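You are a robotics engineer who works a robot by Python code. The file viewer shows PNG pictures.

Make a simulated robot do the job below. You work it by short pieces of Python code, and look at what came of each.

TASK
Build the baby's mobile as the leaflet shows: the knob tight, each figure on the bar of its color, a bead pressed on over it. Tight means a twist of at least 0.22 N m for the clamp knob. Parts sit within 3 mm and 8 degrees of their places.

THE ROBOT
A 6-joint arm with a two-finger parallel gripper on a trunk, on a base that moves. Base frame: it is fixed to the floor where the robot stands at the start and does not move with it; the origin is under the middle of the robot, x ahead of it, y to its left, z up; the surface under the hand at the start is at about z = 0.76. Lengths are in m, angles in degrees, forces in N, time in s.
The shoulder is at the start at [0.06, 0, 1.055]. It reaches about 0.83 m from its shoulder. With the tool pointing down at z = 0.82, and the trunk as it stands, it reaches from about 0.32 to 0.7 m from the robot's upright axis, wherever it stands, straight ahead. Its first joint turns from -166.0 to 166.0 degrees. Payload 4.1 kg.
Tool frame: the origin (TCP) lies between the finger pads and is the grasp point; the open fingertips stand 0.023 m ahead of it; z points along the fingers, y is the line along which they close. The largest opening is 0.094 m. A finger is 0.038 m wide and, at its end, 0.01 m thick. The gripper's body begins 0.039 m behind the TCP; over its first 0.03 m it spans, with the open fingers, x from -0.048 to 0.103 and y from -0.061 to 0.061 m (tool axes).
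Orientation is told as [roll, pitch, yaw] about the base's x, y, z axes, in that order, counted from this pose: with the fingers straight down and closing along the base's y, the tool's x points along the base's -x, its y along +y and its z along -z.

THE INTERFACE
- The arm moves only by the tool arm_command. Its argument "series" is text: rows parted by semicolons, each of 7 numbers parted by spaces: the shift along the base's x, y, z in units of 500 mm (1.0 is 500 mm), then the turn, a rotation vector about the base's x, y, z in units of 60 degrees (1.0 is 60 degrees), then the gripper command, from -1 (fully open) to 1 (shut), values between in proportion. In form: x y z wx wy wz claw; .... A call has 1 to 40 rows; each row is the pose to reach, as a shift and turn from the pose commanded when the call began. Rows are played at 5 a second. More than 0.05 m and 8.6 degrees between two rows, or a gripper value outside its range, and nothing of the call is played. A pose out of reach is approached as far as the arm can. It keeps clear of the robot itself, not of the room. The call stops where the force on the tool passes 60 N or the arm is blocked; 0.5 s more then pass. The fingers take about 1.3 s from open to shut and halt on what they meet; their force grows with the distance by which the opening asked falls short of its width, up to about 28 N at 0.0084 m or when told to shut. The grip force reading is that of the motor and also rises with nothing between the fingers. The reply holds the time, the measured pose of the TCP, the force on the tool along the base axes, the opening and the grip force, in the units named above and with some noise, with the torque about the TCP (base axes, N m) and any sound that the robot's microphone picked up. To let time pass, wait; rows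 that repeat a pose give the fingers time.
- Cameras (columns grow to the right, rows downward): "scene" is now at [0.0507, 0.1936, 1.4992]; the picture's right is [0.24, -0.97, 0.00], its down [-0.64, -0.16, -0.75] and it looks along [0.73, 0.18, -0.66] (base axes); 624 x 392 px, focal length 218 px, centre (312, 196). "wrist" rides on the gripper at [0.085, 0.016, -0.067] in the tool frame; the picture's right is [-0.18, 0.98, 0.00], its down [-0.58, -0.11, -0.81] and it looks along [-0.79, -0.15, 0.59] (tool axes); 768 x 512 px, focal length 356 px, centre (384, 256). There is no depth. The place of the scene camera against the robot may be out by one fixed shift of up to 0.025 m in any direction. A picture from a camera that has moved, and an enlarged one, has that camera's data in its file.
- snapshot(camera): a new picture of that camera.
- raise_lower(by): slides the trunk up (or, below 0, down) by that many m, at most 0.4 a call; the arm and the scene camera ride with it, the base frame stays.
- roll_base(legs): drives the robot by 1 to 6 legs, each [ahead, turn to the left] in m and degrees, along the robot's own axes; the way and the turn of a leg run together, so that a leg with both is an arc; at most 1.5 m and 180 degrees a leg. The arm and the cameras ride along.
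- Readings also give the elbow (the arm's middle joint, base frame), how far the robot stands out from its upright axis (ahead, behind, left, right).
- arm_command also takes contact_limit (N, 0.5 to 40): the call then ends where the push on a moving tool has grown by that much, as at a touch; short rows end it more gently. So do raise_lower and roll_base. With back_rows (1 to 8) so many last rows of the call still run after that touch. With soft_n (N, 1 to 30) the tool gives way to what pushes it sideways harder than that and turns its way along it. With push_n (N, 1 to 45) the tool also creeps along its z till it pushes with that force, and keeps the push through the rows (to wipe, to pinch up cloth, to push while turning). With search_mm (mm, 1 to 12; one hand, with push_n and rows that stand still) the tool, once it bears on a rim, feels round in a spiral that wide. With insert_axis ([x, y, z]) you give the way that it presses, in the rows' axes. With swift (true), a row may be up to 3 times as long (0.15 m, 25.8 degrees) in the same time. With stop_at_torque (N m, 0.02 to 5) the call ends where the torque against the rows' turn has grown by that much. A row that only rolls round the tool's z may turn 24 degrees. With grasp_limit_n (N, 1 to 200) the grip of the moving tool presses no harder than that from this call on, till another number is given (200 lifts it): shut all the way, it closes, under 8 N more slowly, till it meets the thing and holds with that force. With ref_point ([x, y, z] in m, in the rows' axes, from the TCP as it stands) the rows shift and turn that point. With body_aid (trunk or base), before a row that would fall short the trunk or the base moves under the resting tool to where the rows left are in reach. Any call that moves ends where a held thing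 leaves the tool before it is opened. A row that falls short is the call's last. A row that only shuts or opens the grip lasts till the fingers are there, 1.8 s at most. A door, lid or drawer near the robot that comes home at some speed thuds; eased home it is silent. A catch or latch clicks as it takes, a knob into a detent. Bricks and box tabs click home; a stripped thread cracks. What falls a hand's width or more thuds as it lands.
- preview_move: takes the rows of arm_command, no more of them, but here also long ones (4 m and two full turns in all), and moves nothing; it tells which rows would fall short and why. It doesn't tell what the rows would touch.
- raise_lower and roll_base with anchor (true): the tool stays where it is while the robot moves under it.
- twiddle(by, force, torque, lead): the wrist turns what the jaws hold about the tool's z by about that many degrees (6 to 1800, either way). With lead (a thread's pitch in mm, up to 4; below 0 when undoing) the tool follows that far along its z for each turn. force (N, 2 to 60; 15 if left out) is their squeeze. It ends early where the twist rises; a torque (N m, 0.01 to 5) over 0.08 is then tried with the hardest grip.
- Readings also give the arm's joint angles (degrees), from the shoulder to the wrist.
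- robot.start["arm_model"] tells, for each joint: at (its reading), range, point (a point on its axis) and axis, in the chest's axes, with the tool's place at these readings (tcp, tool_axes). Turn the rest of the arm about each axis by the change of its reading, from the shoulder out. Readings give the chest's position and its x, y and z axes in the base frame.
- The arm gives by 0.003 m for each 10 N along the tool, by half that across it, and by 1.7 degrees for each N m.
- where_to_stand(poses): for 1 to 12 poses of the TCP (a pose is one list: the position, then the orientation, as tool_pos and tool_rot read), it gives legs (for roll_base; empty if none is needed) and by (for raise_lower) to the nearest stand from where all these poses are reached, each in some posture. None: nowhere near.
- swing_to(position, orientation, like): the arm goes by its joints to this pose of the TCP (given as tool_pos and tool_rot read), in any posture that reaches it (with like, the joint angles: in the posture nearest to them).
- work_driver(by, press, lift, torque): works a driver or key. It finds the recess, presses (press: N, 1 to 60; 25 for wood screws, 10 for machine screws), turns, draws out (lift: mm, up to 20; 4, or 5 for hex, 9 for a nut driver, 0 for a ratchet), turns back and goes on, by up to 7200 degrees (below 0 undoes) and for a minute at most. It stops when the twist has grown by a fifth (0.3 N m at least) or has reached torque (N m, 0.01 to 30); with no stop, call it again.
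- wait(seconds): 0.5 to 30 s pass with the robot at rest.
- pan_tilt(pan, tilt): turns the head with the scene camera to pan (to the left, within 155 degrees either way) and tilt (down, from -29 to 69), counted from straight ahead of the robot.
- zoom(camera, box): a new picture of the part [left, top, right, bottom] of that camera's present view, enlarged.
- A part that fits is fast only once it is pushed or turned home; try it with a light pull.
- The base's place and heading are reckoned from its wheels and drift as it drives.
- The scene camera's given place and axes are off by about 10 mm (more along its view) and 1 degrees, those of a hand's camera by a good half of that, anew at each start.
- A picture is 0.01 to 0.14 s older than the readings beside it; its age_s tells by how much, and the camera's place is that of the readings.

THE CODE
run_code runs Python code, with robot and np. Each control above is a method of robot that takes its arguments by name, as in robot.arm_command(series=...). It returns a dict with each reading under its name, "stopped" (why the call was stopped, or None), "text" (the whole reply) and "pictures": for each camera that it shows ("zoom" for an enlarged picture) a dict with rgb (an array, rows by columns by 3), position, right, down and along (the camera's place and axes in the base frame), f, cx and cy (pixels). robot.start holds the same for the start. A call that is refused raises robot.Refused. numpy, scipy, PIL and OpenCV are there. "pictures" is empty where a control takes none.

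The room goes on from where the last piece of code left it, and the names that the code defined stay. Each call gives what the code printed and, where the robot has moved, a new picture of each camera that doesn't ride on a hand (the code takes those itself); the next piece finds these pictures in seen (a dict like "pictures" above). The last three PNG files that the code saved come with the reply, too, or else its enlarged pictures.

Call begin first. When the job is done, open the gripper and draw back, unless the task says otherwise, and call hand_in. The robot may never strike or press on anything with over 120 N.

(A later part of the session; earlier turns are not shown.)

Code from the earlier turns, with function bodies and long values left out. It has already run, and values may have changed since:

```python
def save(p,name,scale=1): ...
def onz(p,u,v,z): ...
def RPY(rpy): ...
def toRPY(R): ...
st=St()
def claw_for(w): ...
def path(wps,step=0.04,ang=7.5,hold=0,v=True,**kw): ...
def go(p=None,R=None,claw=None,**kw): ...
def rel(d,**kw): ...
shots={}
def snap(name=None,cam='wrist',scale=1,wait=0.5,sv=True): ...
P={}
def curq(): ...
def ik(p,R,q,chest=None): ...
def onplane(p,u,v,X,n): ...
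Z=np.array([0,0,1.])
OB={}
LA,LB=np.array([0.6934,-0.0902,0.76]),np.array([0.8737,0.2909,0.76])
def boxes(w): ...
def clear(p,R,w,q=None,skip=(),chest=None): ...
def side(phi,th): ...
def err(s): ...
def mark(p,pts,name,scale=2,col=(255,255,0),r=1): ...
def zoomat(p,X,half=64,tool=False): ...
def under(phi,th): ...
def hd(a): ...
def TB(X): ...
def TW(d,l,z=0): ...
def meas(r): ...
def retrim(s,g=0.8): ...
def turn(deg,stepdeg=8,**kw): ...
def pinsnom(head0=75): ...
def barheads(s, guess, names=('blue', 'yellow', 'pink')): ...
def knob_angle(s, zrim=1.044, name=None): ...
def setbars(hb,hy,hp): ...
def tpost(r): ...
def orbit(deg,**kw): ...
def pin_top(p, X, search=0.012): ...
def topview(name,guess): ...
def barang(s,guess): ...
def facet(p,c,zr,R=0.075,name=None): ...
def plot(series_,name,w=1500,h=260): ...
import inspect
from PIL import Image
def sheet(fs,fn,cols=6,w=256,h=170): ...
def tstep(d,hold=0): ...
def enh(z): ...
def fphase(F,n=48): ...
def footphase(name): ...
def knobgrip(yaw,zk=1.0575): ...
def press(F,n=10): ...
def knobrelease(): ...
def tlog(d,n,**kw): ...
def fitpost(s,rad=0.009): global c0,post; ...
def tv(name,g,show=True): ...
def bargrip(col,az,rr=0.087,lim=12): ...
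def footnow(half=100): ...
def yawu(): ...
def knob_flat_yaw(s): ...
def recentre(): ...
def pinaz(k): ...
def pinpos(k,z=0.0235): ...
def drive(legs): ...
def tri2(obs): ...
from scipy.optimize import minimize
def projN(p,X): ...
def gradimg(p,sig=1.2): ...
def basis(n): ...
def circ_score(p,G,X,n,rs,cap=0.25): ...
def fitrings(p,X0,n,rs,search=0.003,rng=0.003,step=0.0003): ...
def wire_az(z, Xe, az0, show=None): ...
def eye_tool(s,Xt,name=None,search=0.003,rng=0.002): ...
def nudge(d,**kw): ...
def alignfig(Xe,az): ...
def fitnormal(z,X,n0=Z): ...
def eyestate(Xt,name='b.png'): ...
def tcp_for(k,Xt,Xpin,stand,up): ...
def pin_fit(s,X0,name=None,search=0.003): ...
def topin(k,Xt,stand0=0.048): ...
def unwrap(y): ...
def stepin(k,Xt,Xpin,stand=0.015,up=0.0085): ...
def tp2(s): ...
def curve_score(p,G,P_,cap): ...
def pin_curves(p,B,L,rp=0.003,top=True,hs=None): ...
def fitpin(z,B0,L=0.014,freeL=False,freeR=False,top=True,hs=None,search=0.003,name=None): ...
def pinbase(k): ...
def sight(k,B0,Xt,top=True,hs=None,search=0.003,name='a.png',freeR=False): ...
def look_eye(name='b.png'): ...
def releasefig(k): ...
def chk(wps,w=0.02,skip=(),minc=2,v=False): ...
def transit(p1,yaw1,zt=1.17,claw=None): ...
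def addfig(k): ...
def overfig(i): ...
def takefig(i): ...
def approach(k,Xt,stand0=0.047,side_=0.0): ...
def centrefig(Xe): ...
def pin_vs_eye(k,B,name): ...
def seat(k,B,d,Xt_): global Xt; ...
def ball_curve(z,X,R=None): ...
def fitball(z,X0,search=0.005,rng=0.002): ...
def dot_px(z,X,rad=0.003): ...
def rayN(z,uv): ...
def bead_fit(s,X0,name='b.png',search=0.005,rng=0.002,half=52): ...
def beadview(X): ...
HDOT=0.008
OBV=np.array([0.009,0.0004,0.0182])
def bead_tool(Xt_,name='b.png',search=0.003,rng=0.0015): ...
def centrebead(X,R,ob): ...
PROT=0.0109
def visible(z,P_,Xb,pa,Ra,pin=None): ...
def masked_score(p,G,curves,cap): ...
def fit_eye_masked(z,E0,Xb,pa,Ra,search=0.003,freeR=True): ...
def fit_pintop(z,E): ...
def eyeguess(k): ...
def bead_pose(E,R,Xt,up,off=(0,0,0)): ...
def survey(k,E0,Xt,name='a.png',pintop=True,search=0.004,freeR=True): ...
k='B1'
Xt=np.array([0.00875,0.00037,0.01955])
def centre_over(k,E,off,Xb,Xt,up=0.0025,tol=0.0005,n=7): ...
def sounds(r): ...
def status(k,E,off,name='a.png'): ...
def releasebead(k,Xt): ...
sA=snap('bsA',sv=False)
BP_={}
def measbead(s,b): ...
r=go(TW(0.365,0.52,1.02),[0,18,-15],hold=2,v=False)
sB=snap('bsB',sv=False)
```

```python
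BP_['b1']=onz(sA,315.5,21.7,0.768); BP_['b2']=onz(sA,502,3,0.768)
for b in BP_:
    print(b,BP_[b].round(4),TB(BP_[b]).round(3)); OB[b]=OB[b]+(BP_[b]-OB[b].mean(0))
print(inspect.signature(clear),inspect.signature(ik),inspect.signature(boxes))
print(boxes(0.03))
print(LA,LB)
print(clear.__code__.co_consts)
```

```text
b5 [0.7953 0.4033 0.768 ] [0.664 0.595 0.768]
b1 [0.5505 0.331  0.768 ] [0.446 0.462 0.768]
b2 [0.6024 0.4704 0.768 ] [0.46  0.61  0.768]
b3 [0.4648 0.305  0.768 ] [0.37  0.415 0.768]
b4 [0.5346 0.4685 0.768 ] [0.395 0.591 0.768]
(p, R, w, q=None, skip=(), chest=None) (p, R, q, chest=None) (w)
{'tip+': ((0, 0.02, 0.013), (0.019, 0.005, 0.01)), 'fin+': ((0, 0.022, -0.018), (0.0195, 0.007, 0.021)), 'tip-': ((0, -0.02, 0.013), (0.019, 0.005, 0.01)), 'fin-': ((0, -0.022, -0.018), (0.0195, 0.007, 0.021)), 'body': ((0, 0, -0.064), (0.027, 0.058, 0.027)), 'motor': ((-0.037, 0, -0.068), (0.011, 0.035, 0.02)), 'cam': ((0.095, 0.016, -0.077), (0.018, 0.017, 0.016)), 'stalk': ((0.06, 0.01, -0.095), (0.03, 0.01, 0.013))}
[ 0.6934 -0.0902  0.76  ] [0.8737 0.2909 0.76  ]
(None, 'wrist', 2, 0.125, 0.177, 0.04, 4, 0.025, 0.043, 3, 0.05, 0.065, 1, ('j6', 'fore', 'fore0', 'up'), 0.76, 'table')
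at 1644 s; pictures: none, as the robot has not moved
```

```python
print(clear(st.p,st.R,0.03,curq())); print(ik(st.p,st.R,curq()))
def ob_for(kind,th):
    t=np.radians(th); sg=1 if kind=='u' else -1
    if th<=1: return OBV.copy()
    # same margin m from the tip and the low edge, low corner 5.8 mm under the bead's centre
    m=0.0056/(np.sin(t)+np.cos(t)); mx=m
    if th<30: m=0.0042; mx=min(0.010,(0.0058-m*np.cos(t))/np.sin(t))
    return np.array([sg*(0.019-mx),0.0004,0.023-m])
def bestq(p,R,chest=None):
    best=None
    for j1 in (-50,):
      for j5,j7 in ((0,-120),(0,0),(0,120)):
        q,e=ik(p,R,np.array([j1,45,90,j5,45,j7],float),chest)[:2]
        if best is None or e<best[1]-1e-4: best=(q,e)
    return best
import time
t0=time.time(); q,e=bestq(st.p,st.R); print(q,e,time.time()-t0)
```

```text
{'post': (np.float64(0.3325817270798064), 'body'), 'foot': (np.float64(0.3652953886483298), 'tip-'), 'rack': (np.float64(0.09691740792553617), 'tip-'), 'leaflet': (np.float64(0.4195125958496758), 'motor'), 'green': (np.float64(0.3866188135332866), 'body'), 'b1': (np.float64(0.22540626172172332), 'tip-'), 'b2': (np.float64(0.2363115870422342), 'tip+'), 'b3': (np.float64(0.22638292337122412), 'tip-'), 'b4': (np.float64(0.21755298411394214), 'tip+'), 'b5': (np.float64(0.35703147779675015), 'tip+'), 'orange': (np.float64(0.37380888735493284), 'body'), 'blueM': (np.float64(0.24556411451367696), 'body'), 'red': (np.float64(0.7182862408096377), 'body'), 'teal': (np.float64(0.6792794222962191), 'body'), 'purple': (np.float64(0.6262578777405541), 'up'), 'spM1': (np.float64(0.3302776657922586), 'body'), 'yellowM': (np.float64(0.2460649014707257), 'body'), 'spM2': (np.float64(0.3263256676818295), 'body'), 'pinkM': (np.float64(0.2642681128181475), 'up'), 'knobM': (np.float64(0.31839894847949307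), 'body'), 'mB1': (np.float64(0.2389384262860366), 'body'), 'mB2': (np.float64(0.39798395248471663), 'up'), 'mY1': (np.float64(0.24203586025384152), 'body'), 'mY2': (np.float64(0.4207302077309441), 'body'), 'mP2': (np.float64(0.3529091278044446), 'body'), 'mP1': (np.float64(0.25660479274932885), 'up'), 'mbB1': (np.float64(0.24225711949237458), 'body'), 'table': (np.float64(0.23225437723208742), 'tip+')}
(array([-46.6657,  31.8609, 100.693 ,  15.1337,  60.7182,  38.4478]), np.float64(1.2096416003292617e-05))
[-46.6652  31.8625 100.6908  15.1344  60.7182  38.4474] 8.924902494857383e-07 0.029355525970458984
at 1644 s; pictures: none, as the robot has not moved
```

```python
def scan(b,chest=None,ths=(0,10,15,20,25,30,35,40,50,60,70),w=0.030,top=8):
    out=[]
    for kind in 'us':
        for th in ths:
            if kind=='u' and th>35 or kind=='s' and th==0: continue
            for phi in range(-180,180,15):
                R=under(phi,th) if kind=='u' else side(phi,th); ob=ob_for(kind,th); p=BP_[b]-R@ob
                c_=clear(p,R,w,None,skip=(b,)); tb=c_.pop('table')
                m=min(c_.items(),key=lambda t:t[1][0])
                if m[1][0]<0.004 or tb[0]<0.0015: continue
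                q,e=bestq(p,R,chest)
                if e>0.001: out.append((th,kind,phi,round(m[1][0]*1000),m[0],m[1][1],None)); continue
                c_=clear(p,R,w,q,skip=(b,),chest=chest); tb=c_.pop('table'); m=min(c_.items(),key=lambda t:t[1][0])
                if m[1][0]<0.004 or tb[0]<0.0015: continue
                out.append((th,kind,phi,round(m[1][0]*1000),m[0],m[1][1],q.round(0)))
    return out
SC={}
for b in ['b1','b2','b3','b4','b5']:
    SC[b]=scan(b); ok=[o for o in SC[b] if o[6] is not None]; print(b,len(SC[b]),len(ok))
    seen_=set()
    for th in sorted(set(o[0] for o in ok))[:4]:
        for kind in 'us':
            c_=[o for o in ok if o[0]==th and o[1]==kind]
            if c_: print('   ',max(c_,key=lambda o:o[3]))
    nr=[o for o in SC[b] if o[6] is None]
    if nr: print('    unreachable best',sorted(nr,key=lambda o:(o[0],-o[3]))[:4])
```

```text
b1 43 36
    (20, 'u', 165, 9, 'rack', 'motor', array([ -35.,   66.,   86.,   16.,   46., -157.]))
    (25, 'u', 165, 16, 'rack', 'motor', array([ -34.,   68.,   82.,   18.,   52., -159.]))
    (30, 'u', 165, 22, 'rack', 'motor', array([ -33.,   71.,   77.,   19.,   59., -160.]))
    (35, 'u', 165, 28, 'rack', 'motor', array([ -32.,   74.,   72.,   20.,   66., -161.]))
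    (35, 's', 120, 6, 'rack', 'cam', array([-27.,  67.,  90.,  49.,  47.,  31.]))
    unreachable best [(30, 'u', -165, 9, 'rack', 'motor', None), (35, 'u', -165, 15, 'rack', 'motor', None), (35, 'u', -150, 9, 'rack', 'motor', None), (60, 's', -180, 44, 'rack', 'cam', None)]
b2 68 39
    (15, 'u', 135, 4, 'rack', 'tip-', array([ -46.,   77.,   59.,   20.,   49., -117.]))
    (20, 'u', -165, 7, 'rack', 'tip-', array([ -48.,   89.,   34.,    7.,   76., -164.]))
    (20, 's', 120, 7, 'rack', 'body', array([-44.,  75.,  63.,  29.,  45.,  69.]))
    (25, 'u', 120, 13, 'rack', 'body', array([ -43.,   76.,   62.,   35.,   48., -117.]))
    (25, 's', 120, 9, 'rack', 'cam', array([-43.,  76.,  63.,  35.,  47.,  63.]))
    (30, 'u', 120, 16, 'rack', 'tip-', array([ -41.,   78.,   61.,   40.,   51., -122.]))
    (30, 's', 120, 11, 'rack', 'cam', array([-41.,  77.,  62.,  40.,  50.,  58.]))
    unreachable best [(25, 'u', -165, 7, 'rack', 'tip-', None), (30, 'u', -165, 7, 'rack', 'tip-', None), (30, 'u', -180, 5, 'rack', 'tip-', None), (30, 'u', -150, 5, 'rack', 'body', None)]
b3 25 22
    (25, 'u', -15, 4, 'rack', 'motor', array([-50.,  56., 125.,  49., -26.,   1.]))
    (30, 'u', -15, 11, 'rack', 'motor', array([-52.,  57., 126.,  49., -32.,   4.]))
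    (35, 'u', -15, 18, 'rack', 'motor', array([-54.,  58., 127.,  50., -38.,   7.]))
    (40, 's', -60, 6, 'rack', 'body', array([-59.,  62., 111., -67.,  42., -10.]))
    unreachable best [(35, 'u', -30, 11, 'rack', 'motor', None), (35, 'u', -45, 5, 'rack', 'motor', None), (60, 's', 30, 16, 'rack', 'cam', None)]
b4 5 5
    (60, 's', -15, 15, 'rack', 'fin-', array([-72.,  74.,  90., -98.,  57., -18.]))
b5 382 32
    (30, 'u', 30, 100, 'leaflet', 'body', array([-35.,  94.,  27.,   9.,  30., -16.]))
    (30, 's', 15, 101, 'rack', 'fore', array([ -37.,   94.,   27.,   -8.,   29., -166.]))
    (35, 'u', 30, 101, 'leaflet', 'body', array([-35.,  89.,  39.,  17.,  19., -24.]))
    (35, 's', 30, 102, 'leaflet', 'body', array([-35.,  89.,  39.,  17.,  19., 156.]))
    (40, 's', 30, 103, 'rack', 'fore', array([-35.,  86.,  46.,  37.,  10., 136.]))
    (50, 's', 45, 89, 'leaflet', 'body', array([-31.,  87.,  49.,  95.,  22.,  65.]))
    unreachable best [(0, 'u', 90, 101, 'leaflet', 'cam', None), (0, 'u', -45, 100, 'leaflet', 'motor', None), (0, 'u', -60, 99, 'leaflet', 'motor', None), (0, 'u', 75, 99, 'leaflet', 'body', None)]
at 1644 s; pictures: none, as the robot has not moved
```

```python
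def Rk_(kind,phi,th): return under(phi,th) if kind=='u' else side(phi,th)
def yaw_of(kind,phi): return phi if kind=='u' else phi+180
print(toRPY(under(165,0)),toRPY(side(-15,0)))
def beadplan(b,kind,phi,th,back=0.03,out=0.11,zt=1.06):
    R=Rk_(kind,phi,th); ob=ob_for(kind,th); pg=BP_[b]-R@ob; tz=R[:,2]
    p1=pg-0.02*tz+[0,0,0.004]; p2=pg-out*tz-back*hd(phi); p3=np.r_[p2[:2],zt]
    return R,ob,pg,p1,p2,p3
def goto_bead(b,kind,phi,th,minc=4,**kw):
    R,ob,pg,p1,p2,p3=beadplan(b,kind,phi,th,**kw)
    transit(p3,yaw_of(kind,phi),zt=max(1.13,p3[2]),claw=claw_for(0.031))
    wps=[(p3,R),(p2,R),(p1,R),(pg,R)]
    chk(wps,w=0.031,skip=(b,),minc=1,v=True)
    r=path(wps[:2],v=False); r=go(p1,R,hold=2,v=False,contact_limit=6)
    if r['stopped']: raise RuntimeError(r['stopped'])
    s=snap('bd',sv=False); X,sc,dd_,hgt,z=bead_fit(s,BP_[b],'a.png',0.006,0.002); print('bead',X.round(4),round(sc,2),'err',err(s),st.last['joint angles'])
    save(s,'c.png')
    return X,R,ob,(p1-pg,p2-pg,p3)
X,R,ob,ret=goto_bead('b1','u',165,25)
```

```text
[  0.   0. 165.] [  0.   0. 165.]
[0.62  0.313 1.06 ] q [ -30.   46.   70.   12.   86. -153.] err 0.0000 jump 3 {}
[0.62  0.313 0.891] q [ -30.   63.   69.   13.   70. -157.] err 0.0000 jump 2 {}
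[0.554 0.33  0.813] q [ -34.   66.   82.   17.   55. -158.] err 0.0000 jump 2 {'rack': (17, 'motor'), 'table': (24, 'tip+')}
[0.546 0.333 0.791] q [ -34.   68.   82.   18.   52. -159.] err 0.0000 jump 1 {'table': (2, 'tip+'), 'rack': (15, 'motor')}

bead [0.5504 0.3339 0.7677] 0.75 err [ 2.28 -0.93  2.9  -0.04 -0.06 -0.12] [-33.2, 65.3, 0.0, 82.0, 16.8, 54.9, -158.4]
at 1657 s; pictures: scene, a.png, c.png
```

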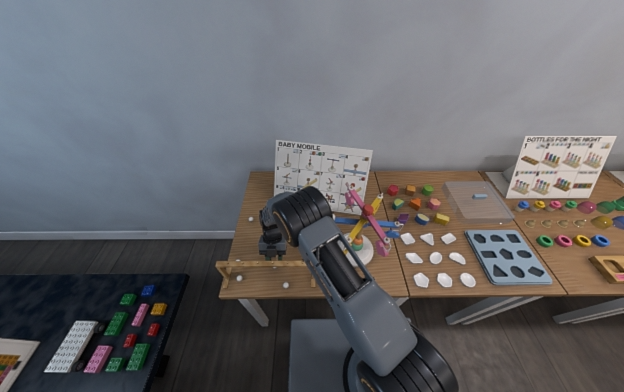

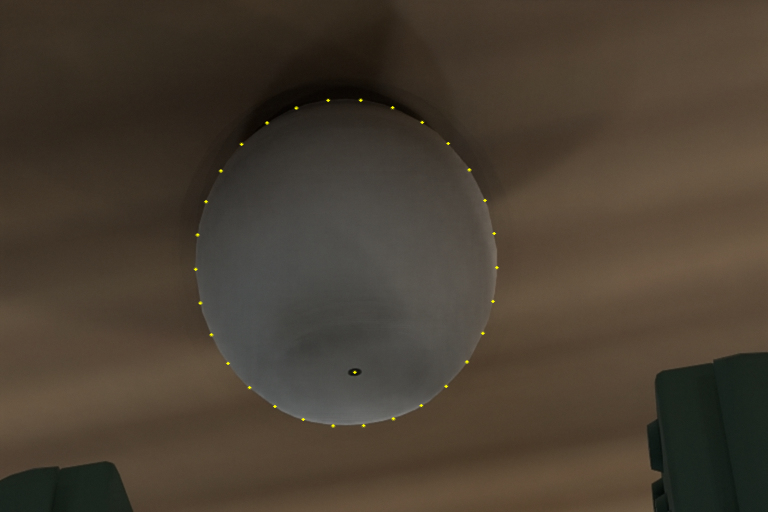

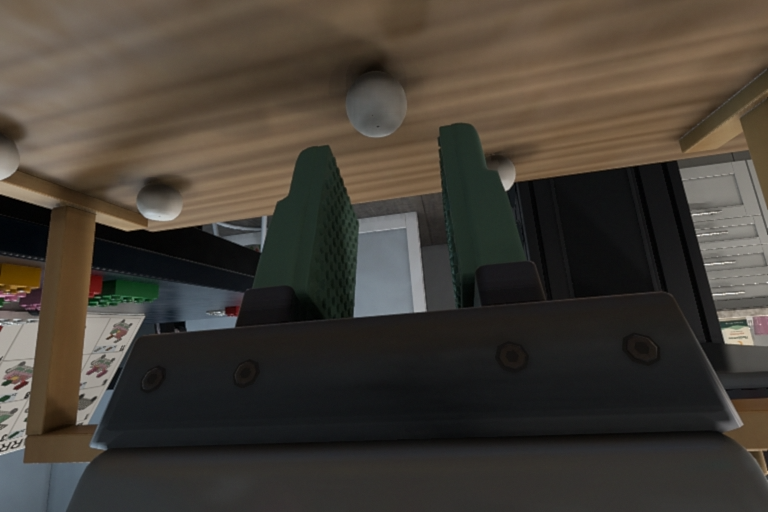

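```python
def grab_bead(X,R,ob,lim=10):
    pa,Ra=tp2(shots['bd']); d=(X-Ra@ob)-pa
    r=nudge(d+[0,0,0.003],contact_limit=4)
    if r['stopped']: print('STOP',r['stopped'])
    Xt=centrebead(X,R,ob); d=Xt-ob; dw=R@d
    assert abs(d[1])<0.0015 and np.hypot(d[0],d[2])<0.003 and dw[2]>-0.002
    r=go(claw=claw_for(0.025),hold=2,v=False)
    r=go(claw=1,grasp_limit_n=lim,hold=4)
    assert 0.018<r['width']<0.0215
    Xt,X,sc,Ra,tilt=bead_tool(Xt,'a.png')
    return Xt,X,tilt
def setdown(Xt,Xpark,R):
    p=np.r_[Xpark[:2],0.768]-R@Xt
    chk([(p+[0,0,0.012],R),(p,R)],w=0.031,skip=('b1','b2','b3','b4','b5'),minc=0)
    r=go(p+[0,0,0.012],R,hold=1,v=False)
    Xt,X,sc,Ra,tilt=bead_tool(Xt,'a.png',search=0.002)
    r=nudge([0,0,-(X[2]-0.768)+0.003],contact_limit=3)
    for it in range(8):
        r=nudge([0,0,-0.001],contact_limit=3); f=(r.get('mean force') or r['contact_force'])[2]
        if f>0.9: break
    print('touch',it,f,r['stopped'])
    Xt,X,sc,Ra,tilt=bead_tool(Xt,'a.png',search=0.002)
    assert X[2]<0.7705
    r=go(claw=claw_for(0.024),hold=2,v=False); r=go(claw=claw_for(0.032),hold=2,v=False)
    Xt,X,sc,Ra,tilt=bead_tool(Xt,'b.png',search=0.003)
    r=rel(-0.015*R[:,2]+[0,0,0.025],v=False)
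    return np.r_[X[:2],0.768]
Xt,X,tilt=grab_bead(X,R,ob)
r=rel(ret[0]+[0,0,0.004],v=False)
PARK=TW(0.535,0.455,0.768)
BP_['b1']=setdown(Xt,PARK,R); OB['b1']=OB['b1']+(BP_['b1']-OB['b1'].mean(0))
```

```text
bead in tool [14.74  1.57 20.2 ] 0.69 z 0.7675
bead in tool [15.58  0.65 19.7 ] 0.68 z 0.7672
bead in tool [15.13  0.75 18.65] 0.69 z 0.7671
t=1665.0 pos=[0.5441 0.3354 0.7906] rot=[  0.  -24.9 164.9] F=[0.3, -0.7, 0.5] T=[-0.01, 0.01, 0.03] w=0.0194 g=8.1 | mean force: [-0.05, -0.04, -0.24]
bead [0.5495 0.3342 0.7671] tool [14.14  0.24 19.21] 0.57 tilt [-5.1  3. ]
bead [0.636  0.299  0.7822] tool [13.78  0.24 19.6 ] 0.5 tilt [-4.5  3.4]
touch 4 1.0 stopped in row 2: the force on the tool changed by as much as was asked; the commanded pose now lies on the row's line, as far along as the tool got
bead [0.6355 0.3001 0.7671] tool [13.98  0.26 19.21] 0.6 tilt [-5.3  3. ]
bead [0.6366 0.2998 0.7678] tool [14.64  0.53 17.76] 0.65 tilt [-1.5  0.5]
at 1677 s; pictures: scene, a.png, b.png
```

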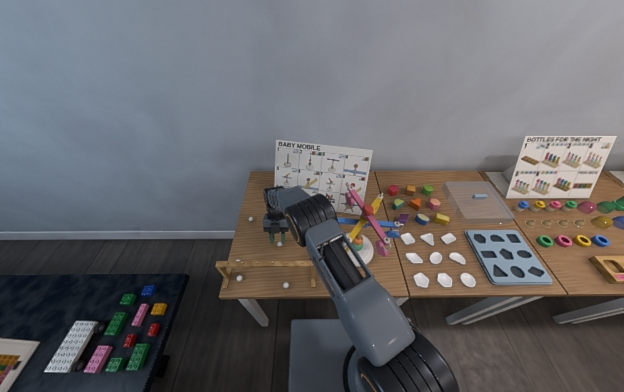

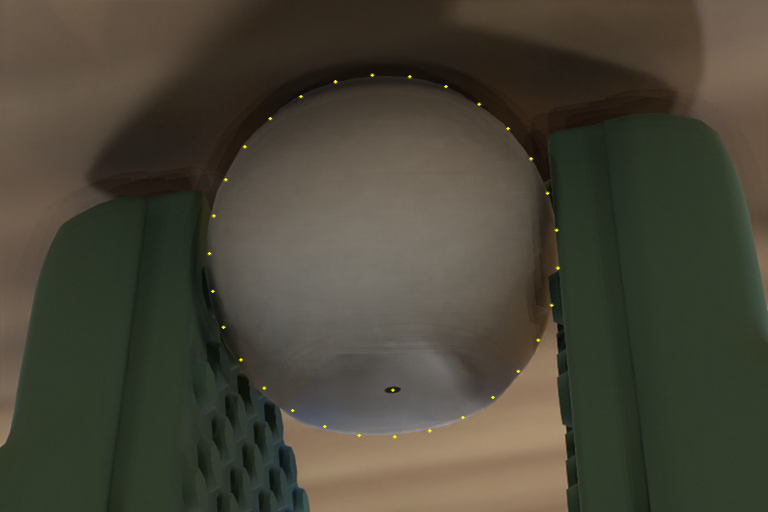

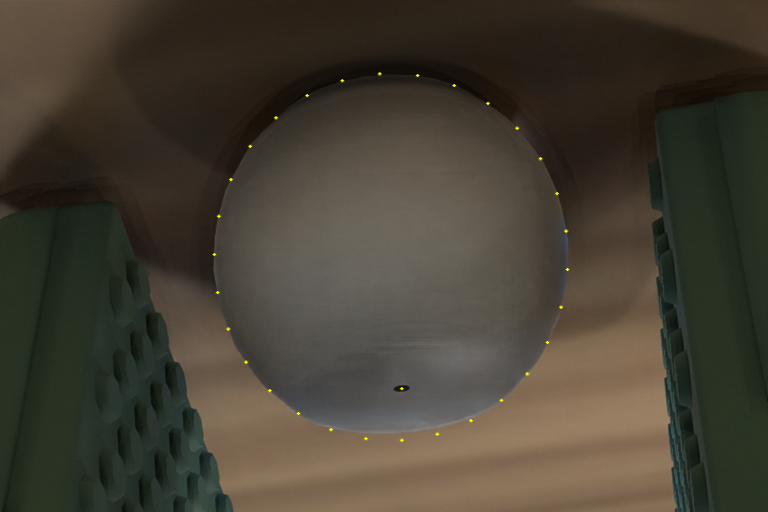

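```python
def vertical_grab(b,yaw):
    R=RPY([0,0,yaw]); X=BP_[b]; pg=X-R@OBV
    if st.p[2]>0.9: transit(pg,yaw,zt=1.13,claw=claw_for(0.034))
    wps=[(pg+[0,0,0.05],R),(pg+[0,0,0.02],R)]
    chk(wps+[(pg,R)],w=0.034,skip=(b,),minc=2)
    path([(a,b_,claw_for(0.034)) for a,b_ in wps],hold=2,v=False)
    s=snap('bd',sv=False); X,sc,dd_,hgt,z=bead_fit(s,X,'a.png',0.005,0.002); print('bead',X.round(4),round(sc,2),'dot',(dd_[:2]*1000).round(2))
    assert sc>0.6 and np.hypot(*dd_[:2])<0.001
    Xt,X,tilt=grab_bead(X,R,OBV)
    r=go(claw=1,grasp_limit_n=200,hold=2,v=False)
    Xt1,X,sc,Ra,tilt=bead_tool(Xt,'a.png',search=0.0016)
    r=rel([0,0,0.04],hold=1,v=False)
    Xt2,X,sc,Ra,tilt=bead_tool(Xt1,'b.png',search=0.0016)
    assert np.abs(tilt).max()<4 and np.linalg.norm(Xt2-Xt1)<0.001
    OB.pop(b,None)
    return (Xt1*2+Xt2)/3
def sv(k,E,off,Xt,name='a.png'):
    for tr in range(3):
        s=snap('bp',sv=False); pa,Ra=tp2(s); Xb=pa+Ra@Xt; z=zoomat(s,(E+Xb)/2,half=64)
        E1,sc,pts=fit_eye_masked(z,E,Xb,pa,Ra,0.0027,True)
        if sc>0.62 and np.linalg.norm(E1-E)<0.004: break
        print('   (doubtful fit)',round(sc,2))
    else: raise RuntimeError('eye fit')
    mark(z,pts+list(ball_curve(z,Xb)[::6]),name,scale=1,r=1)
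    d=E1+off-Xb; gap=-d[2]-PROT-0.008
    print('   eye',E1.round(4),round(sc,2),'d',(d[:2]*1000).round(2),'gap',round(gap*1000,1),'F',st.last['mean force']); return E1,d,gap
def bead_to_pin(k,Xt,yaw=None):
    az=pinaz(k); yaw=az if yaw is None else yaw; R=RPY([0,0,yaw]); E0=eyeguess(k)+[0,0,0.0005]
    p=bead_pose(E0,R,Xt,0.007,0.014*hd(yaw))
    transit(p,yaw,zt=1.14)
    chk([(p,R),(bead_pose(E0,R,Xt,-PROT),R)],w=0.02,minc=3)
    r=go(p+[0,0,0.01],R,v=False); r=go(p,R,hold=2,v=False)
    E,T_,Xb=survey(k,E0,Xt,'c.png',search=0.005)
    off=np.r_[(T_-E)[:2],0]; assert np.linalg.norm(off)<0.0016 and abs(E[2]-E0[2])<0.003
    d=E+off-Xb
    r=nudge([d[0],d[1],d[2]+PROT+0.008+0.0045],contact_limit=4)
    for it in range(8):
        E,d,gap=sv(k,E,off,Xt)
        if np.hypot(d[0],d[1])<0.0008 and gap<0.0035: break
        nudge([0.5*d[0],0.5*d[1],np.clip(0.0025-gap,-0.001,0.001)],contact_limit=4)
    return E,off,d,gap
def press_bead(k,Xt,E,off,d,gap):
    for it in range(8):
        r=nudge([0.3*d[0],0.3*d[1],-0.0015],contact_limit=4)
        E,d,gap=sv(k,E,off,Xt,'b.png'); f=st.last['mean force'][2]
        if gap<-0.0025: break
        if f>3.5: raise RuntimeError('met the pin top')
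    heard=[]
    r=nudge([0,0,-(PROT+gap)+0.001],contact_limit=6); heard+=sounds(r); print(r['stopped'],r.get('mean force'),heard)
    for it in range(14):
        r=nudge([0,0,-0.001],contact_limit=8); heard+=sounds(r); f=r.get('mean force') or r['contact_force']; print('  ',f,meas(r)[0].round(4),sounds(r))
        if (heard and f[2]>6.5) or f[2]>11: break
    return heard,f
Xt=vertical_grab('b1',165)
k='B2'
E,off,d,gap=bead_to_pin(k,Xt)
```

```text
bead [0.6372 0.2993 0.7673] 0.8 dot [-0.   -0.01]
bead in tool [ 7.76 -0.28 21.88] 0.84 z 0.7679
bead in tool [ 8.79  0.82 19.81] 0.85 z 0.7679
bead in tool [ 9.77  0.89 18.7 ] 0.86 z 0.7676
t=1687.1 pos=[0.6272 0.3034 0.7857] rot=[  0.2   0.1 165. ] F=[-0.1, 0.2, 0.1] T=[0.0, 0.01, -0.03] w=0.0193 g=8.4 | mean force: [-0.12, -0.06, 0.11]
bead [0.6375 0.2998 0.7675] tool [ 9.8   0.35 18.98] 0.8 tilt [-0.2  0.3]
bead [0.6375 0.2998 0.7675] tool [ 9.81  0.34 18.97] 0.77 tilt [-0.2  0.2]
bead [0.6372 0.2995 0.8067] tool [ 9.61  0.29 19.26] 0.63 tilt [-0.5  0.2]
pin off eye [0.55 0.59] 1.05
eye [ 0.4968 -0.0999  0.978 ] 0.75 eye-bead [  5.37  13.61 -26.09]
   eye [ 0.4961 -0.0978  0.977 ] 0.76 d [-0.23 -0.47] gap 3.9 F [-0.3, 0.23, -0.35]
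   eye [ 0.4969 -0.0982  0.9781] 0.76 d [-0.18 -0.47] gap 2.8 F [-0.01, -0.23, -0.11]
at 1706 s; pictures: scene, b.png, c.png, a.png
```

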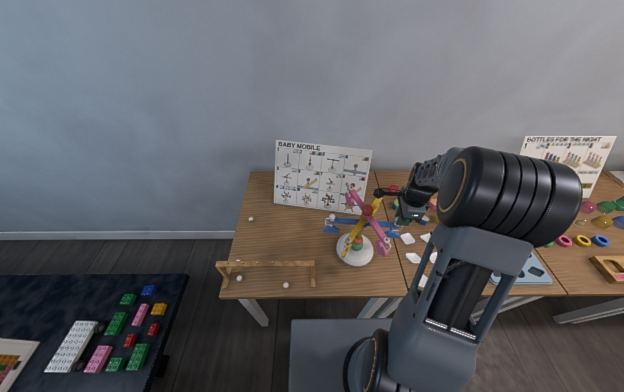

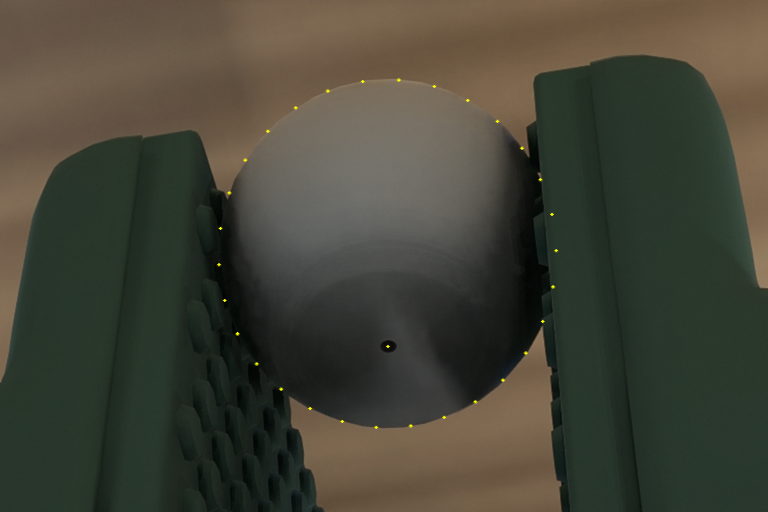

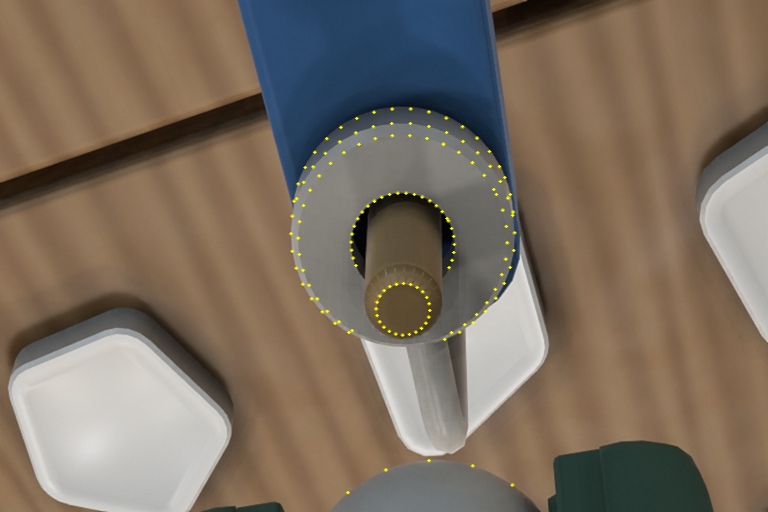

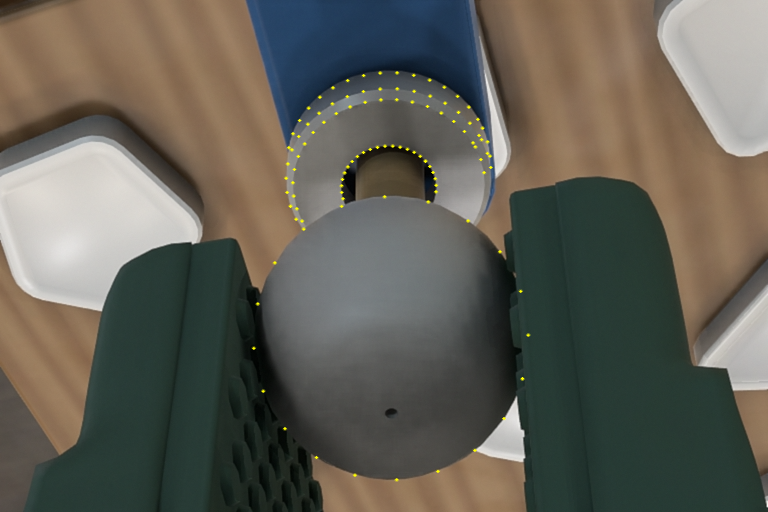

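```python
heard,f=press_bead(k,Xt,E,off,d,gap)
print(heard,f)
```

```text
eye [ 0.4966 -0.0986  0.9766] 0.74 d [ 0.75 -0.69] gap 1.7 F [0.31, -0.32, -0.17]
   eye [ 0.4972 -0.0978  0.9771] 0.72 d [-0.34 -1.28] gap -0.7 F [0.05, -0.05, -0.26]
   eye [ 0.4971 -0.0987  0.9768] 0.72 d [-0.1  -0.29] gap -2.7 F [0.14, -0.18, -0.05]
stopped in row 2: the force on the tool changed by as much as was asked; the commanded pose now lies on the row's line, as far along as the tool got None []
   [-1.39, -2.18, 2.28] [ 0.4941 -0.1072  1.0109] []
   [-0.65, -1.14, 2.51] [ 0.494  -0.1072  1.0108] []
   [-0.54, -0.47, 3.95] [ 0.4942 -0.1069  1.01  ] []
   [-1.37, -2.48, 4.63] [ 0.4942 -0.1069  1.0098] []
   [-1.02, -1.99, 6.32] [ 0.4937 -0.1068  1.0106] []
   [-1.3, -1.72, 6.79] [ 0.4939 -0.1065  1.0099] []
   [-0.96, -1.09, 6.43] [ 0.4947 -0.1056  1.0091] []
   [-0.38, -1.92, 4.34] [ 0.4942 -0.1071  1.0042] []
   [-0.69, -1.99, 1.62] [ 0.4932 -0.1082  1.0026] []
   [-1.05, -3.25, 2.05] [ 0.4931 -0.1081  1.0021] []
   [-2.48, -3.42, 4.84] [ 0.4944 -0.1078  1.0019] []
   [-1.69, -3.44, 6.51] [ 0.4946 -0.1079  1.0016] []
   [0.01, -2.88, 6.94] [ 0.4942 -0.1078  1.0015] []
   [-1.98, -3.39, 8.87] [ 0.4928 -0.1084  1.0006] []
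[] [-1.98, -3.39, 8.87]
at 1722 s; pictures: scene, b.png
```

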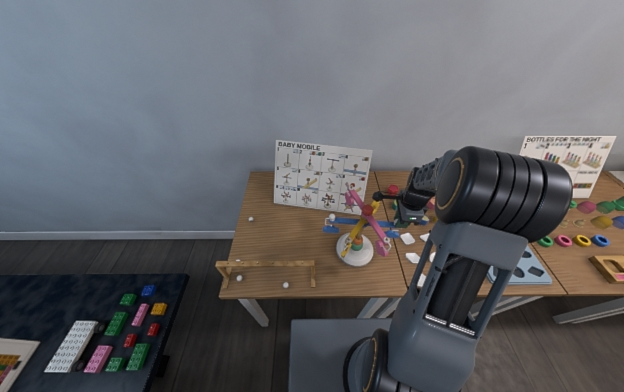

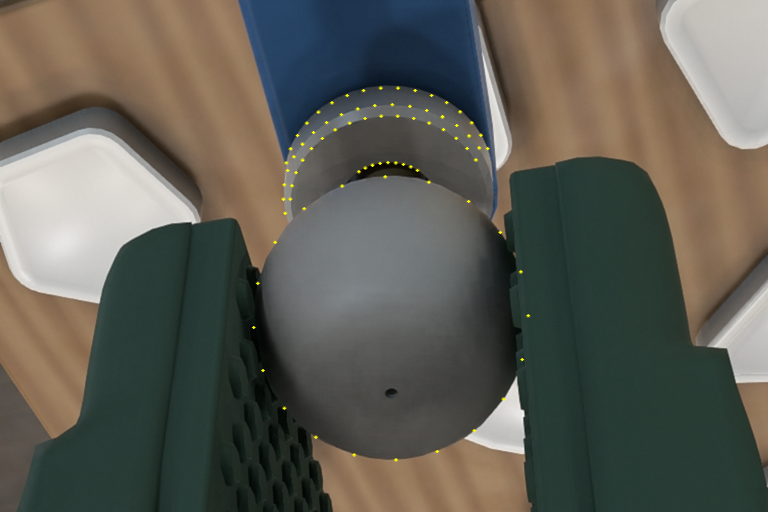

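```python
Xt2,X,sc,Ra,tilt=bead_tool(Xt,'a.png',search=0.003); print(sounds(st.last),st.last['mean force'],st.last['wrist_torque'])
for it in range(3):
    r=nudge([0,0,-0.0008],contact_limit=8); f=r.get('mean force') or r['contact_force']; print('  ',f,r['wrist_torque'],meas(r)[0].round(4),sounds(r))
    if sounds(r) or f[2]>11.5: break
Xt2,X,sc,Ra,tilt=bead_tool(Xt2,'b.png',search=0.003); print(sounds(st.last),st.last['mean force'])
r=robot.zoom(camera='scene',box=[320,190,430,275]); Image.fromarray(r['pictures']['zoom']['rgb']).save('c.png')
```

```text
bead [ 0.4974 -0.0988  0.9833] tool [ 9.45  0.29 18.43] 0.71 tilt [ 5.3 13.7]
[] [-1.18, -2.92, 8.58] [0.05, -0.02, 0.04]
   [-1.82, -3.04, 8.97] [0.06, -0.02, 0.02] [ 0.493  -0.1086  1.0004] []
   [-2.01, -3.62, 10.51] [0.05, -0.04, 0.01] [ 0.4943 -0.109   1.0004] []
   [-1.1, -5.18, 10.69] [0.04, -0.04, -0.02] [ 0.4939 -0.1079  0.9994] ['heard: snap']
bead [ 0.4981 -0.0982  0.9825] tool [ 9.33  0.3  17.56] 0.7 tilt [1.2 4.3]
[] [-1.68, -4.54, 11.1]
at 1725 s; pictures: scene, a.png, b.png, c.png
```

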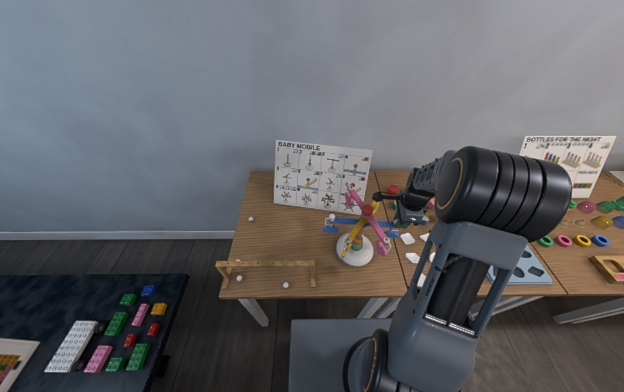

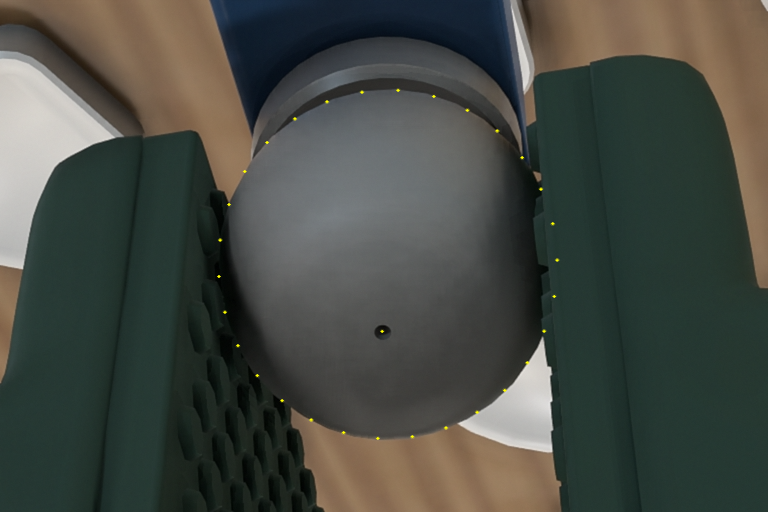

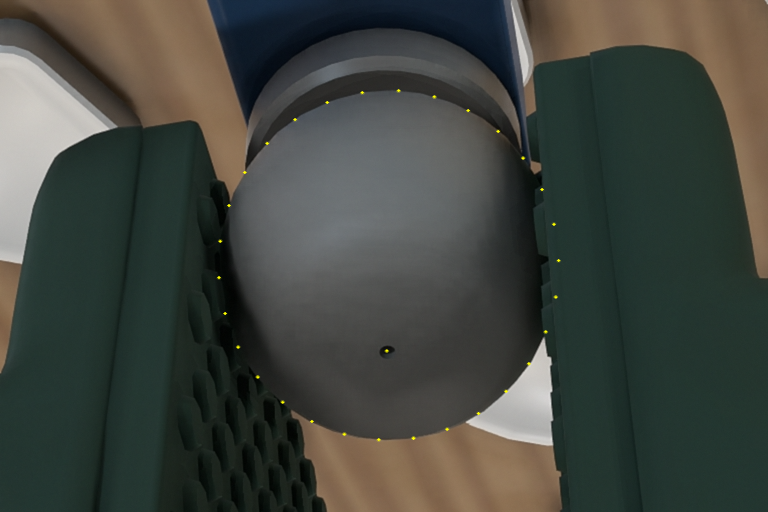

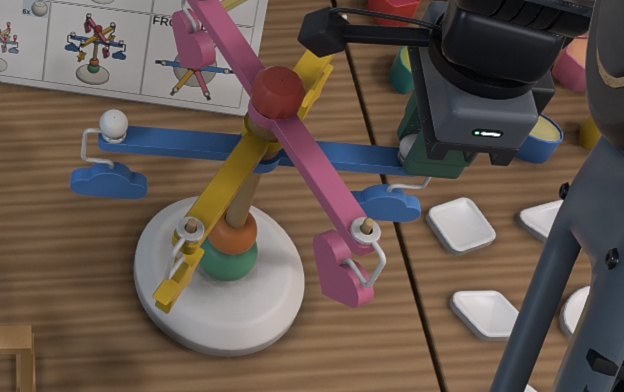

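```python
def easeoff():
    for it in range(6):
        r=nudge([0,0,0.0015]); f=r['mean force']
        if sounds(r): print(sounds(r))
        if f[2]<3: break
    print('eased',f)
easeoff()
X=releasebead(k,Xt2)
```

```text
eased [-0.93, -3.17, 2.59]
open [] [0.06, -0.35, 0.2]
bead [ 0.4976 -0.0991  0.9831] tool [ 8.91  0.35 17.35] 0.8 tilt [-0.2 -0. ]
at 1731 s; pictures: scene, b.png, c.png
```

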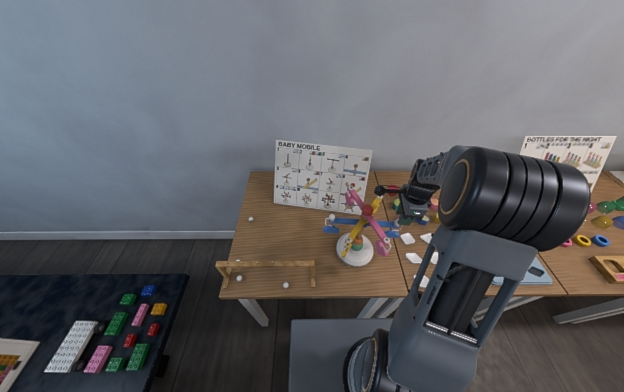

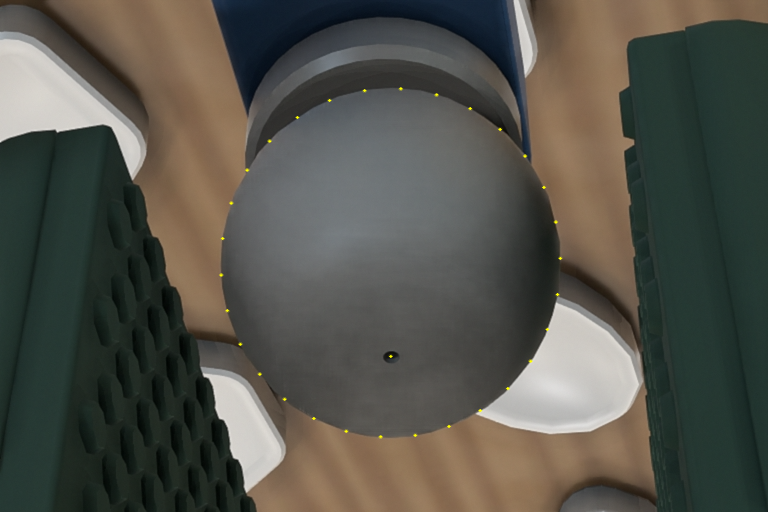

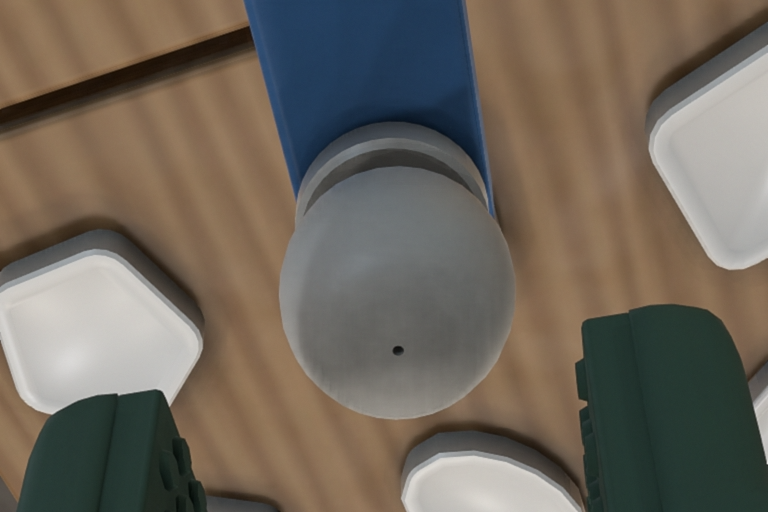

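```python
for b in ['b2','b3','b4']:
    ok=[o for o in SC[b] if o[6] is not None]
    print(b)
    for o in sorted(ok,key=lambda o:-o[3])[:12]: print('   ',o)
print(np.round([TB(x) for x in [OB['rack'].min(0),OB['rack'].max(0)]],3))
Rr=np.array([TB(x) for x in OB['rack']]); m=(Rr[:,1]>0.6)&(Rr[:,2]<0.78); print(Rr[m].min(0),Rr[m].max(0))
```

```text
b2
    (60, 's', 105, 26, 'rack', 'tip-', array([-33.,  84.,  63.,  76.,  63.,  37.]))
    (60, 's', 120, 26, 'rack', 'tip+', array([-33.,  92.,  44.,  61.,  76.,  45.]))
    (50, 's', 105, 23, 'rack', 'tip-', array([-35.,  79.,  67.,  69.,  54.,  42.]))
    (50, 's', 120, 23, 'rack', 'tip+', array([-36.,  86.,  52.,  56.,  66.,  46.]))
    (60, 's', 90, 21, 'rack', 'body', array([-34.,  79.,  77.,  94.,  55.,  29.]))
    (40, 's', 120, 20, 'rack', 'tip+', array([-38.,  81.,  58.,  49.,  58.,  51.]))
    (50, 's', 135, 19, 'rack', 'tip+', array([-37.,  97.,  28.,  45.,  83.,  49.]))
    (35, 'u', 120, 18, 'rack', 'tip-', array([ -40.,   79.,   60.,   45.,   54., -126.]))
    (35, 's', 120, 18, 'rack', 'tip+', array([-40.,  79.,  60.,  45.,  54.,  54.]))
    (40, 's', 105, 17, 'rack', 'body', array([-38.,  76.,  69.,  61.,  47.,  51.]))
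    (30, 'u', 120, 16, 'rack', 'tip-', array([ -41.,   78.,   61.,   40.,   51., -122.]))
    (40, 's', 135, 15, 'rack', 'tip+', array([-39.,  88.,  43.,  40.,  71.,  49.]))
b3
    (60, 's', -30, 40, 'rack', 'cam', array([ -68.,   70.,  117., -100.,   61.,    7.]))
    (60, 's', -15, 40, 'rack', 'cam', array([ -66.,   70.,  123., -120.,   66.,   14.]))
    (60, 's', -45, 38, 'rack', 'cam', array([-68.,  70., 109., -81.,  60.,  -1.]))
    (60, 's', -60, 34, 'rack', 'body', array([-66.,  71., 101., -65.,  63.,  -8.]))
    (60, 's', 0, 33, 'rack', 'cam', array([ -60.,   72.,  128., -140.,   75.,   15.]))
    (60, 's', 15, 25, 'rack', 'cam', array([ -51.,   73.,  131., -161.,   83.,    9.]))
    (50, 's', -60, 20, 'rack', 'body', array([-63.,  66., 106., -66.,  53.,  -9.]))
    (50, 's', -45, 20, 'rack', 'cam', array([-64.,  65., 113., -84.,  50.,  -2.]))
    (50, 's', -30, 20, 'rack', 'cam', array([ -64.,   65.,  120., -104.,   51.,    6.]))
    (50, 's', -15, 19, 'rack', 'cam', array([ -61.,   65.,  126., -125.,   56.,   11.]))
    (60, 's', -75, 19, 'rack', 'body', array([-63.,  73.,  93., -51.,  68., -12.]))
    (35, 'u', -15, 18, 'rack', 'motor', array([-54.,  58., 127.,  50., -38.,   7.]))
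b4
    (60, 's', -15, 15, 'rack', 'fin-', array([-72.,  74.,  90., -98.,  57., -18.]))
    (60, 's', -30, 10, 'rack', 'body', array([-73.,  78.,  79., -79.,  62., -26.]))
    (60, 's', 0, 10, 'rack', 'cam', array([ -69.,   72.,   99., -120.,   55.,   -9.]))
    (60, 's', 150, 6, 'b2', 'motor', array([-39.,  96.,  35.,  45.,  93.,  38.]))
    (60, 's', 135, 4, 'rack', 'cam', array([-37.,  87.,  56.,  55.,  79.,  35.]))
[[0.368 0.288 0.76 ]
 [0.435 0.667 0.898]]
[0.36  0.635 0.76 ] [0.441 0.648 0.779]
at 1731 s; pictures: none, as the robot has not moved
```

```python
X,R,ob,ret=goto_bead('b2','u',120,30,back=0.02)
```

```text
[0.639 0.409 1.06 ] q [ -34.   47.   70.   31.   72. -112.] err 0.0000 jump 4 {}
[0.639 0.409 0.887] q [ -34.   65.   68.   35.   59. -122.] err 0.0000 jump 2 {}
[0.606 0.465 0.813] q [ -40.   74.   64.   40.   52. -122.] err 0.0000 jump 2 {'rack': (17, 'body'), 'table': (24, 'tip+')}
[0.601 0.474 0.792] q [ -41.   77.   61.   40.   51. -122.] err 0.0000 jump 2 {'table': (2, 'tip+'), 'rack': (16, 'tip-'), 'b4': (26, 'tip+')}

bead [0.601  0.4742 0.7678] 0.66 err [ 0.19  2.32  1.45 -0.2   0.25  0.16] [-40.3, 74.4, 0.0, 63.2, 39.0, 52.1, -121.1]
at 1746 s; pictures: scene, a.png, c.png
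```

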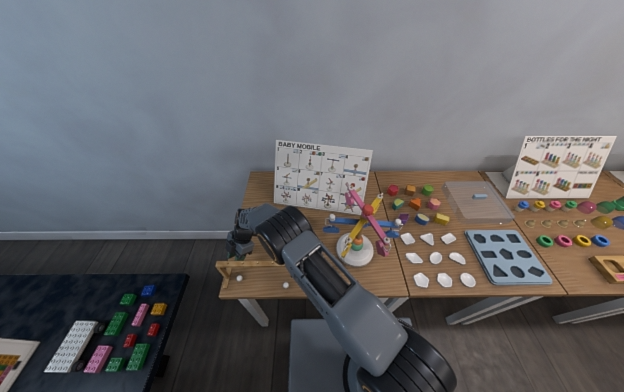

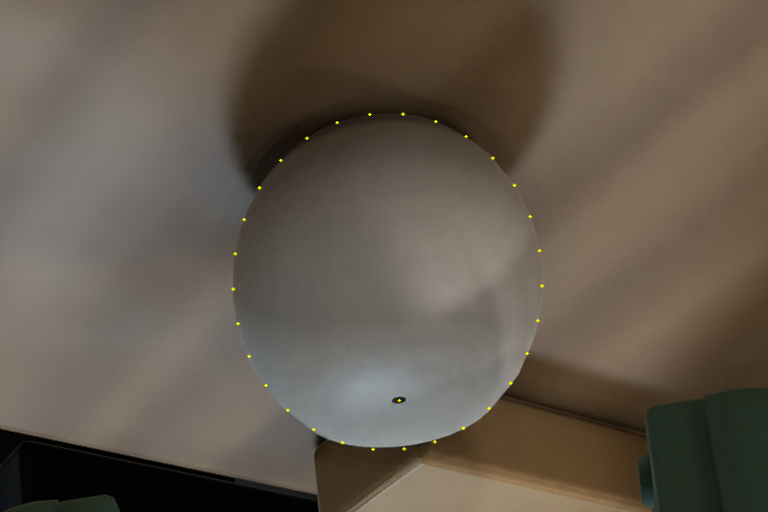

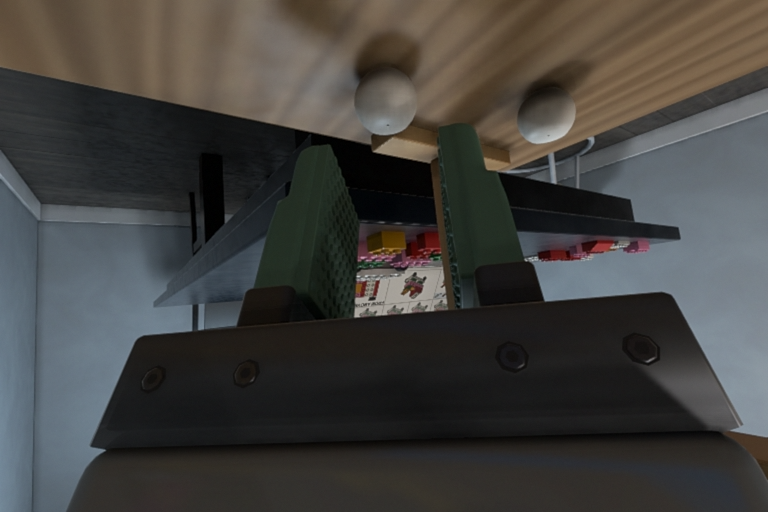

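```python
def fitball(z,X0,search=0.005,rng=0.002):
    G2=gradimg(z,4.0); G1=gradimg(z,1.2); o=np.array(z['position']); a1,a2,w=basis(X0-o)
    def sc_(G,X,cap):
        C=ball_curve(z,X); return masked_score(z,G,[(C,np.abs(C[:,2]-X[2])<0.0076,1)],cap)
    best=(-1,None)
    for x in np.arange(-search,search+1e-9,0.0004):
        for y in np.arange(-search,search+1e-9,0.0004):
            X=X0+x*a1+y*a2; v=sc_(G2,X,0.1)
            if v>best[0]: best=(v,X)
    X=best[1]; a1,a2,w=basis(X-o); res=[]
    for d0 in ([0] if rng==0 else [-rng,0,rng]):
        v=np.array([0,0,d0*50]); unp=lambda v:X+(v[0]*a1+v[1]*a2+(20*v[2]*w if rng else 0))/1000
        for G,cap in ((G2,0.1),(G1,0.25)):
            m=minimize(lambda v:-sc_(G,unp(v),cap),v,method='Nelder-Mead',options=dict(initial_simplex=v+np.r_[np.zeros((1,3)),0.08*np.eye(3)],xatol=0.002,fatol=1e-5)); v=m.x
        res.append((m.fun,unp(v)))
    res.sort(key=lambda t:t[0]); return res[0][1],-res[0][0]
Xt,X,tilt=grab_bead(X,R,ob)
r=rel(ret[0]+[0,0,0.004],v=False,contact_limit=5); print(r['stopped'])
PARK=TW(0.545,0.50,0.768)
BP_['b2']=setdown(Xt,PARK,R); OB['b2']=OB['b2']+(BP_['b2']-OB['b2'].mean(0))
```

```text
bead in tool [16.01 -0.41 20.91] 0.73 z 0.7672
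bead in tool [15.53  1.11 19.95] 0.71 z 0.7674
bead in tool [14.4   0.5  19.29] 0.75 z 0.7683
t=1753.1 pos=[0.6008 0.4764 0.7924] rot=[  0.4 -30.  119.9] F=[0.0, 0.7, -0.1] T=[-0.02, 0.0, -0.02] w=0.0202 g=8.0 | mean force: [0.13, 0.0, 0.08]
bead [0.6025 0.4732 0.7681] tool [14.53  0.37 18.42] 0.76 tilt [-0.1  0.2]
None
bead [0.6597 0.3424 0.7791] tool [14.32  0.31 18.72] 0.74 tilt [-0.6  1.3]
touch 4 1.98 stopped in row 3: the force on the tool changed by as much as was asked; the commanded pose now lies on the row's line, as far along as the tool got
bead [0.6583 0.342  0.7681] tool [14.38  0.31 18.67] 0.74 tilt [-0.7  1.4]
bead [0.6582 0.3422 0.768 ] tool [14.25  0.42 18.57] 0.71 tilt [-0.9  1.8]
at 1766 s; pictures: scene, a.png, b.png
```

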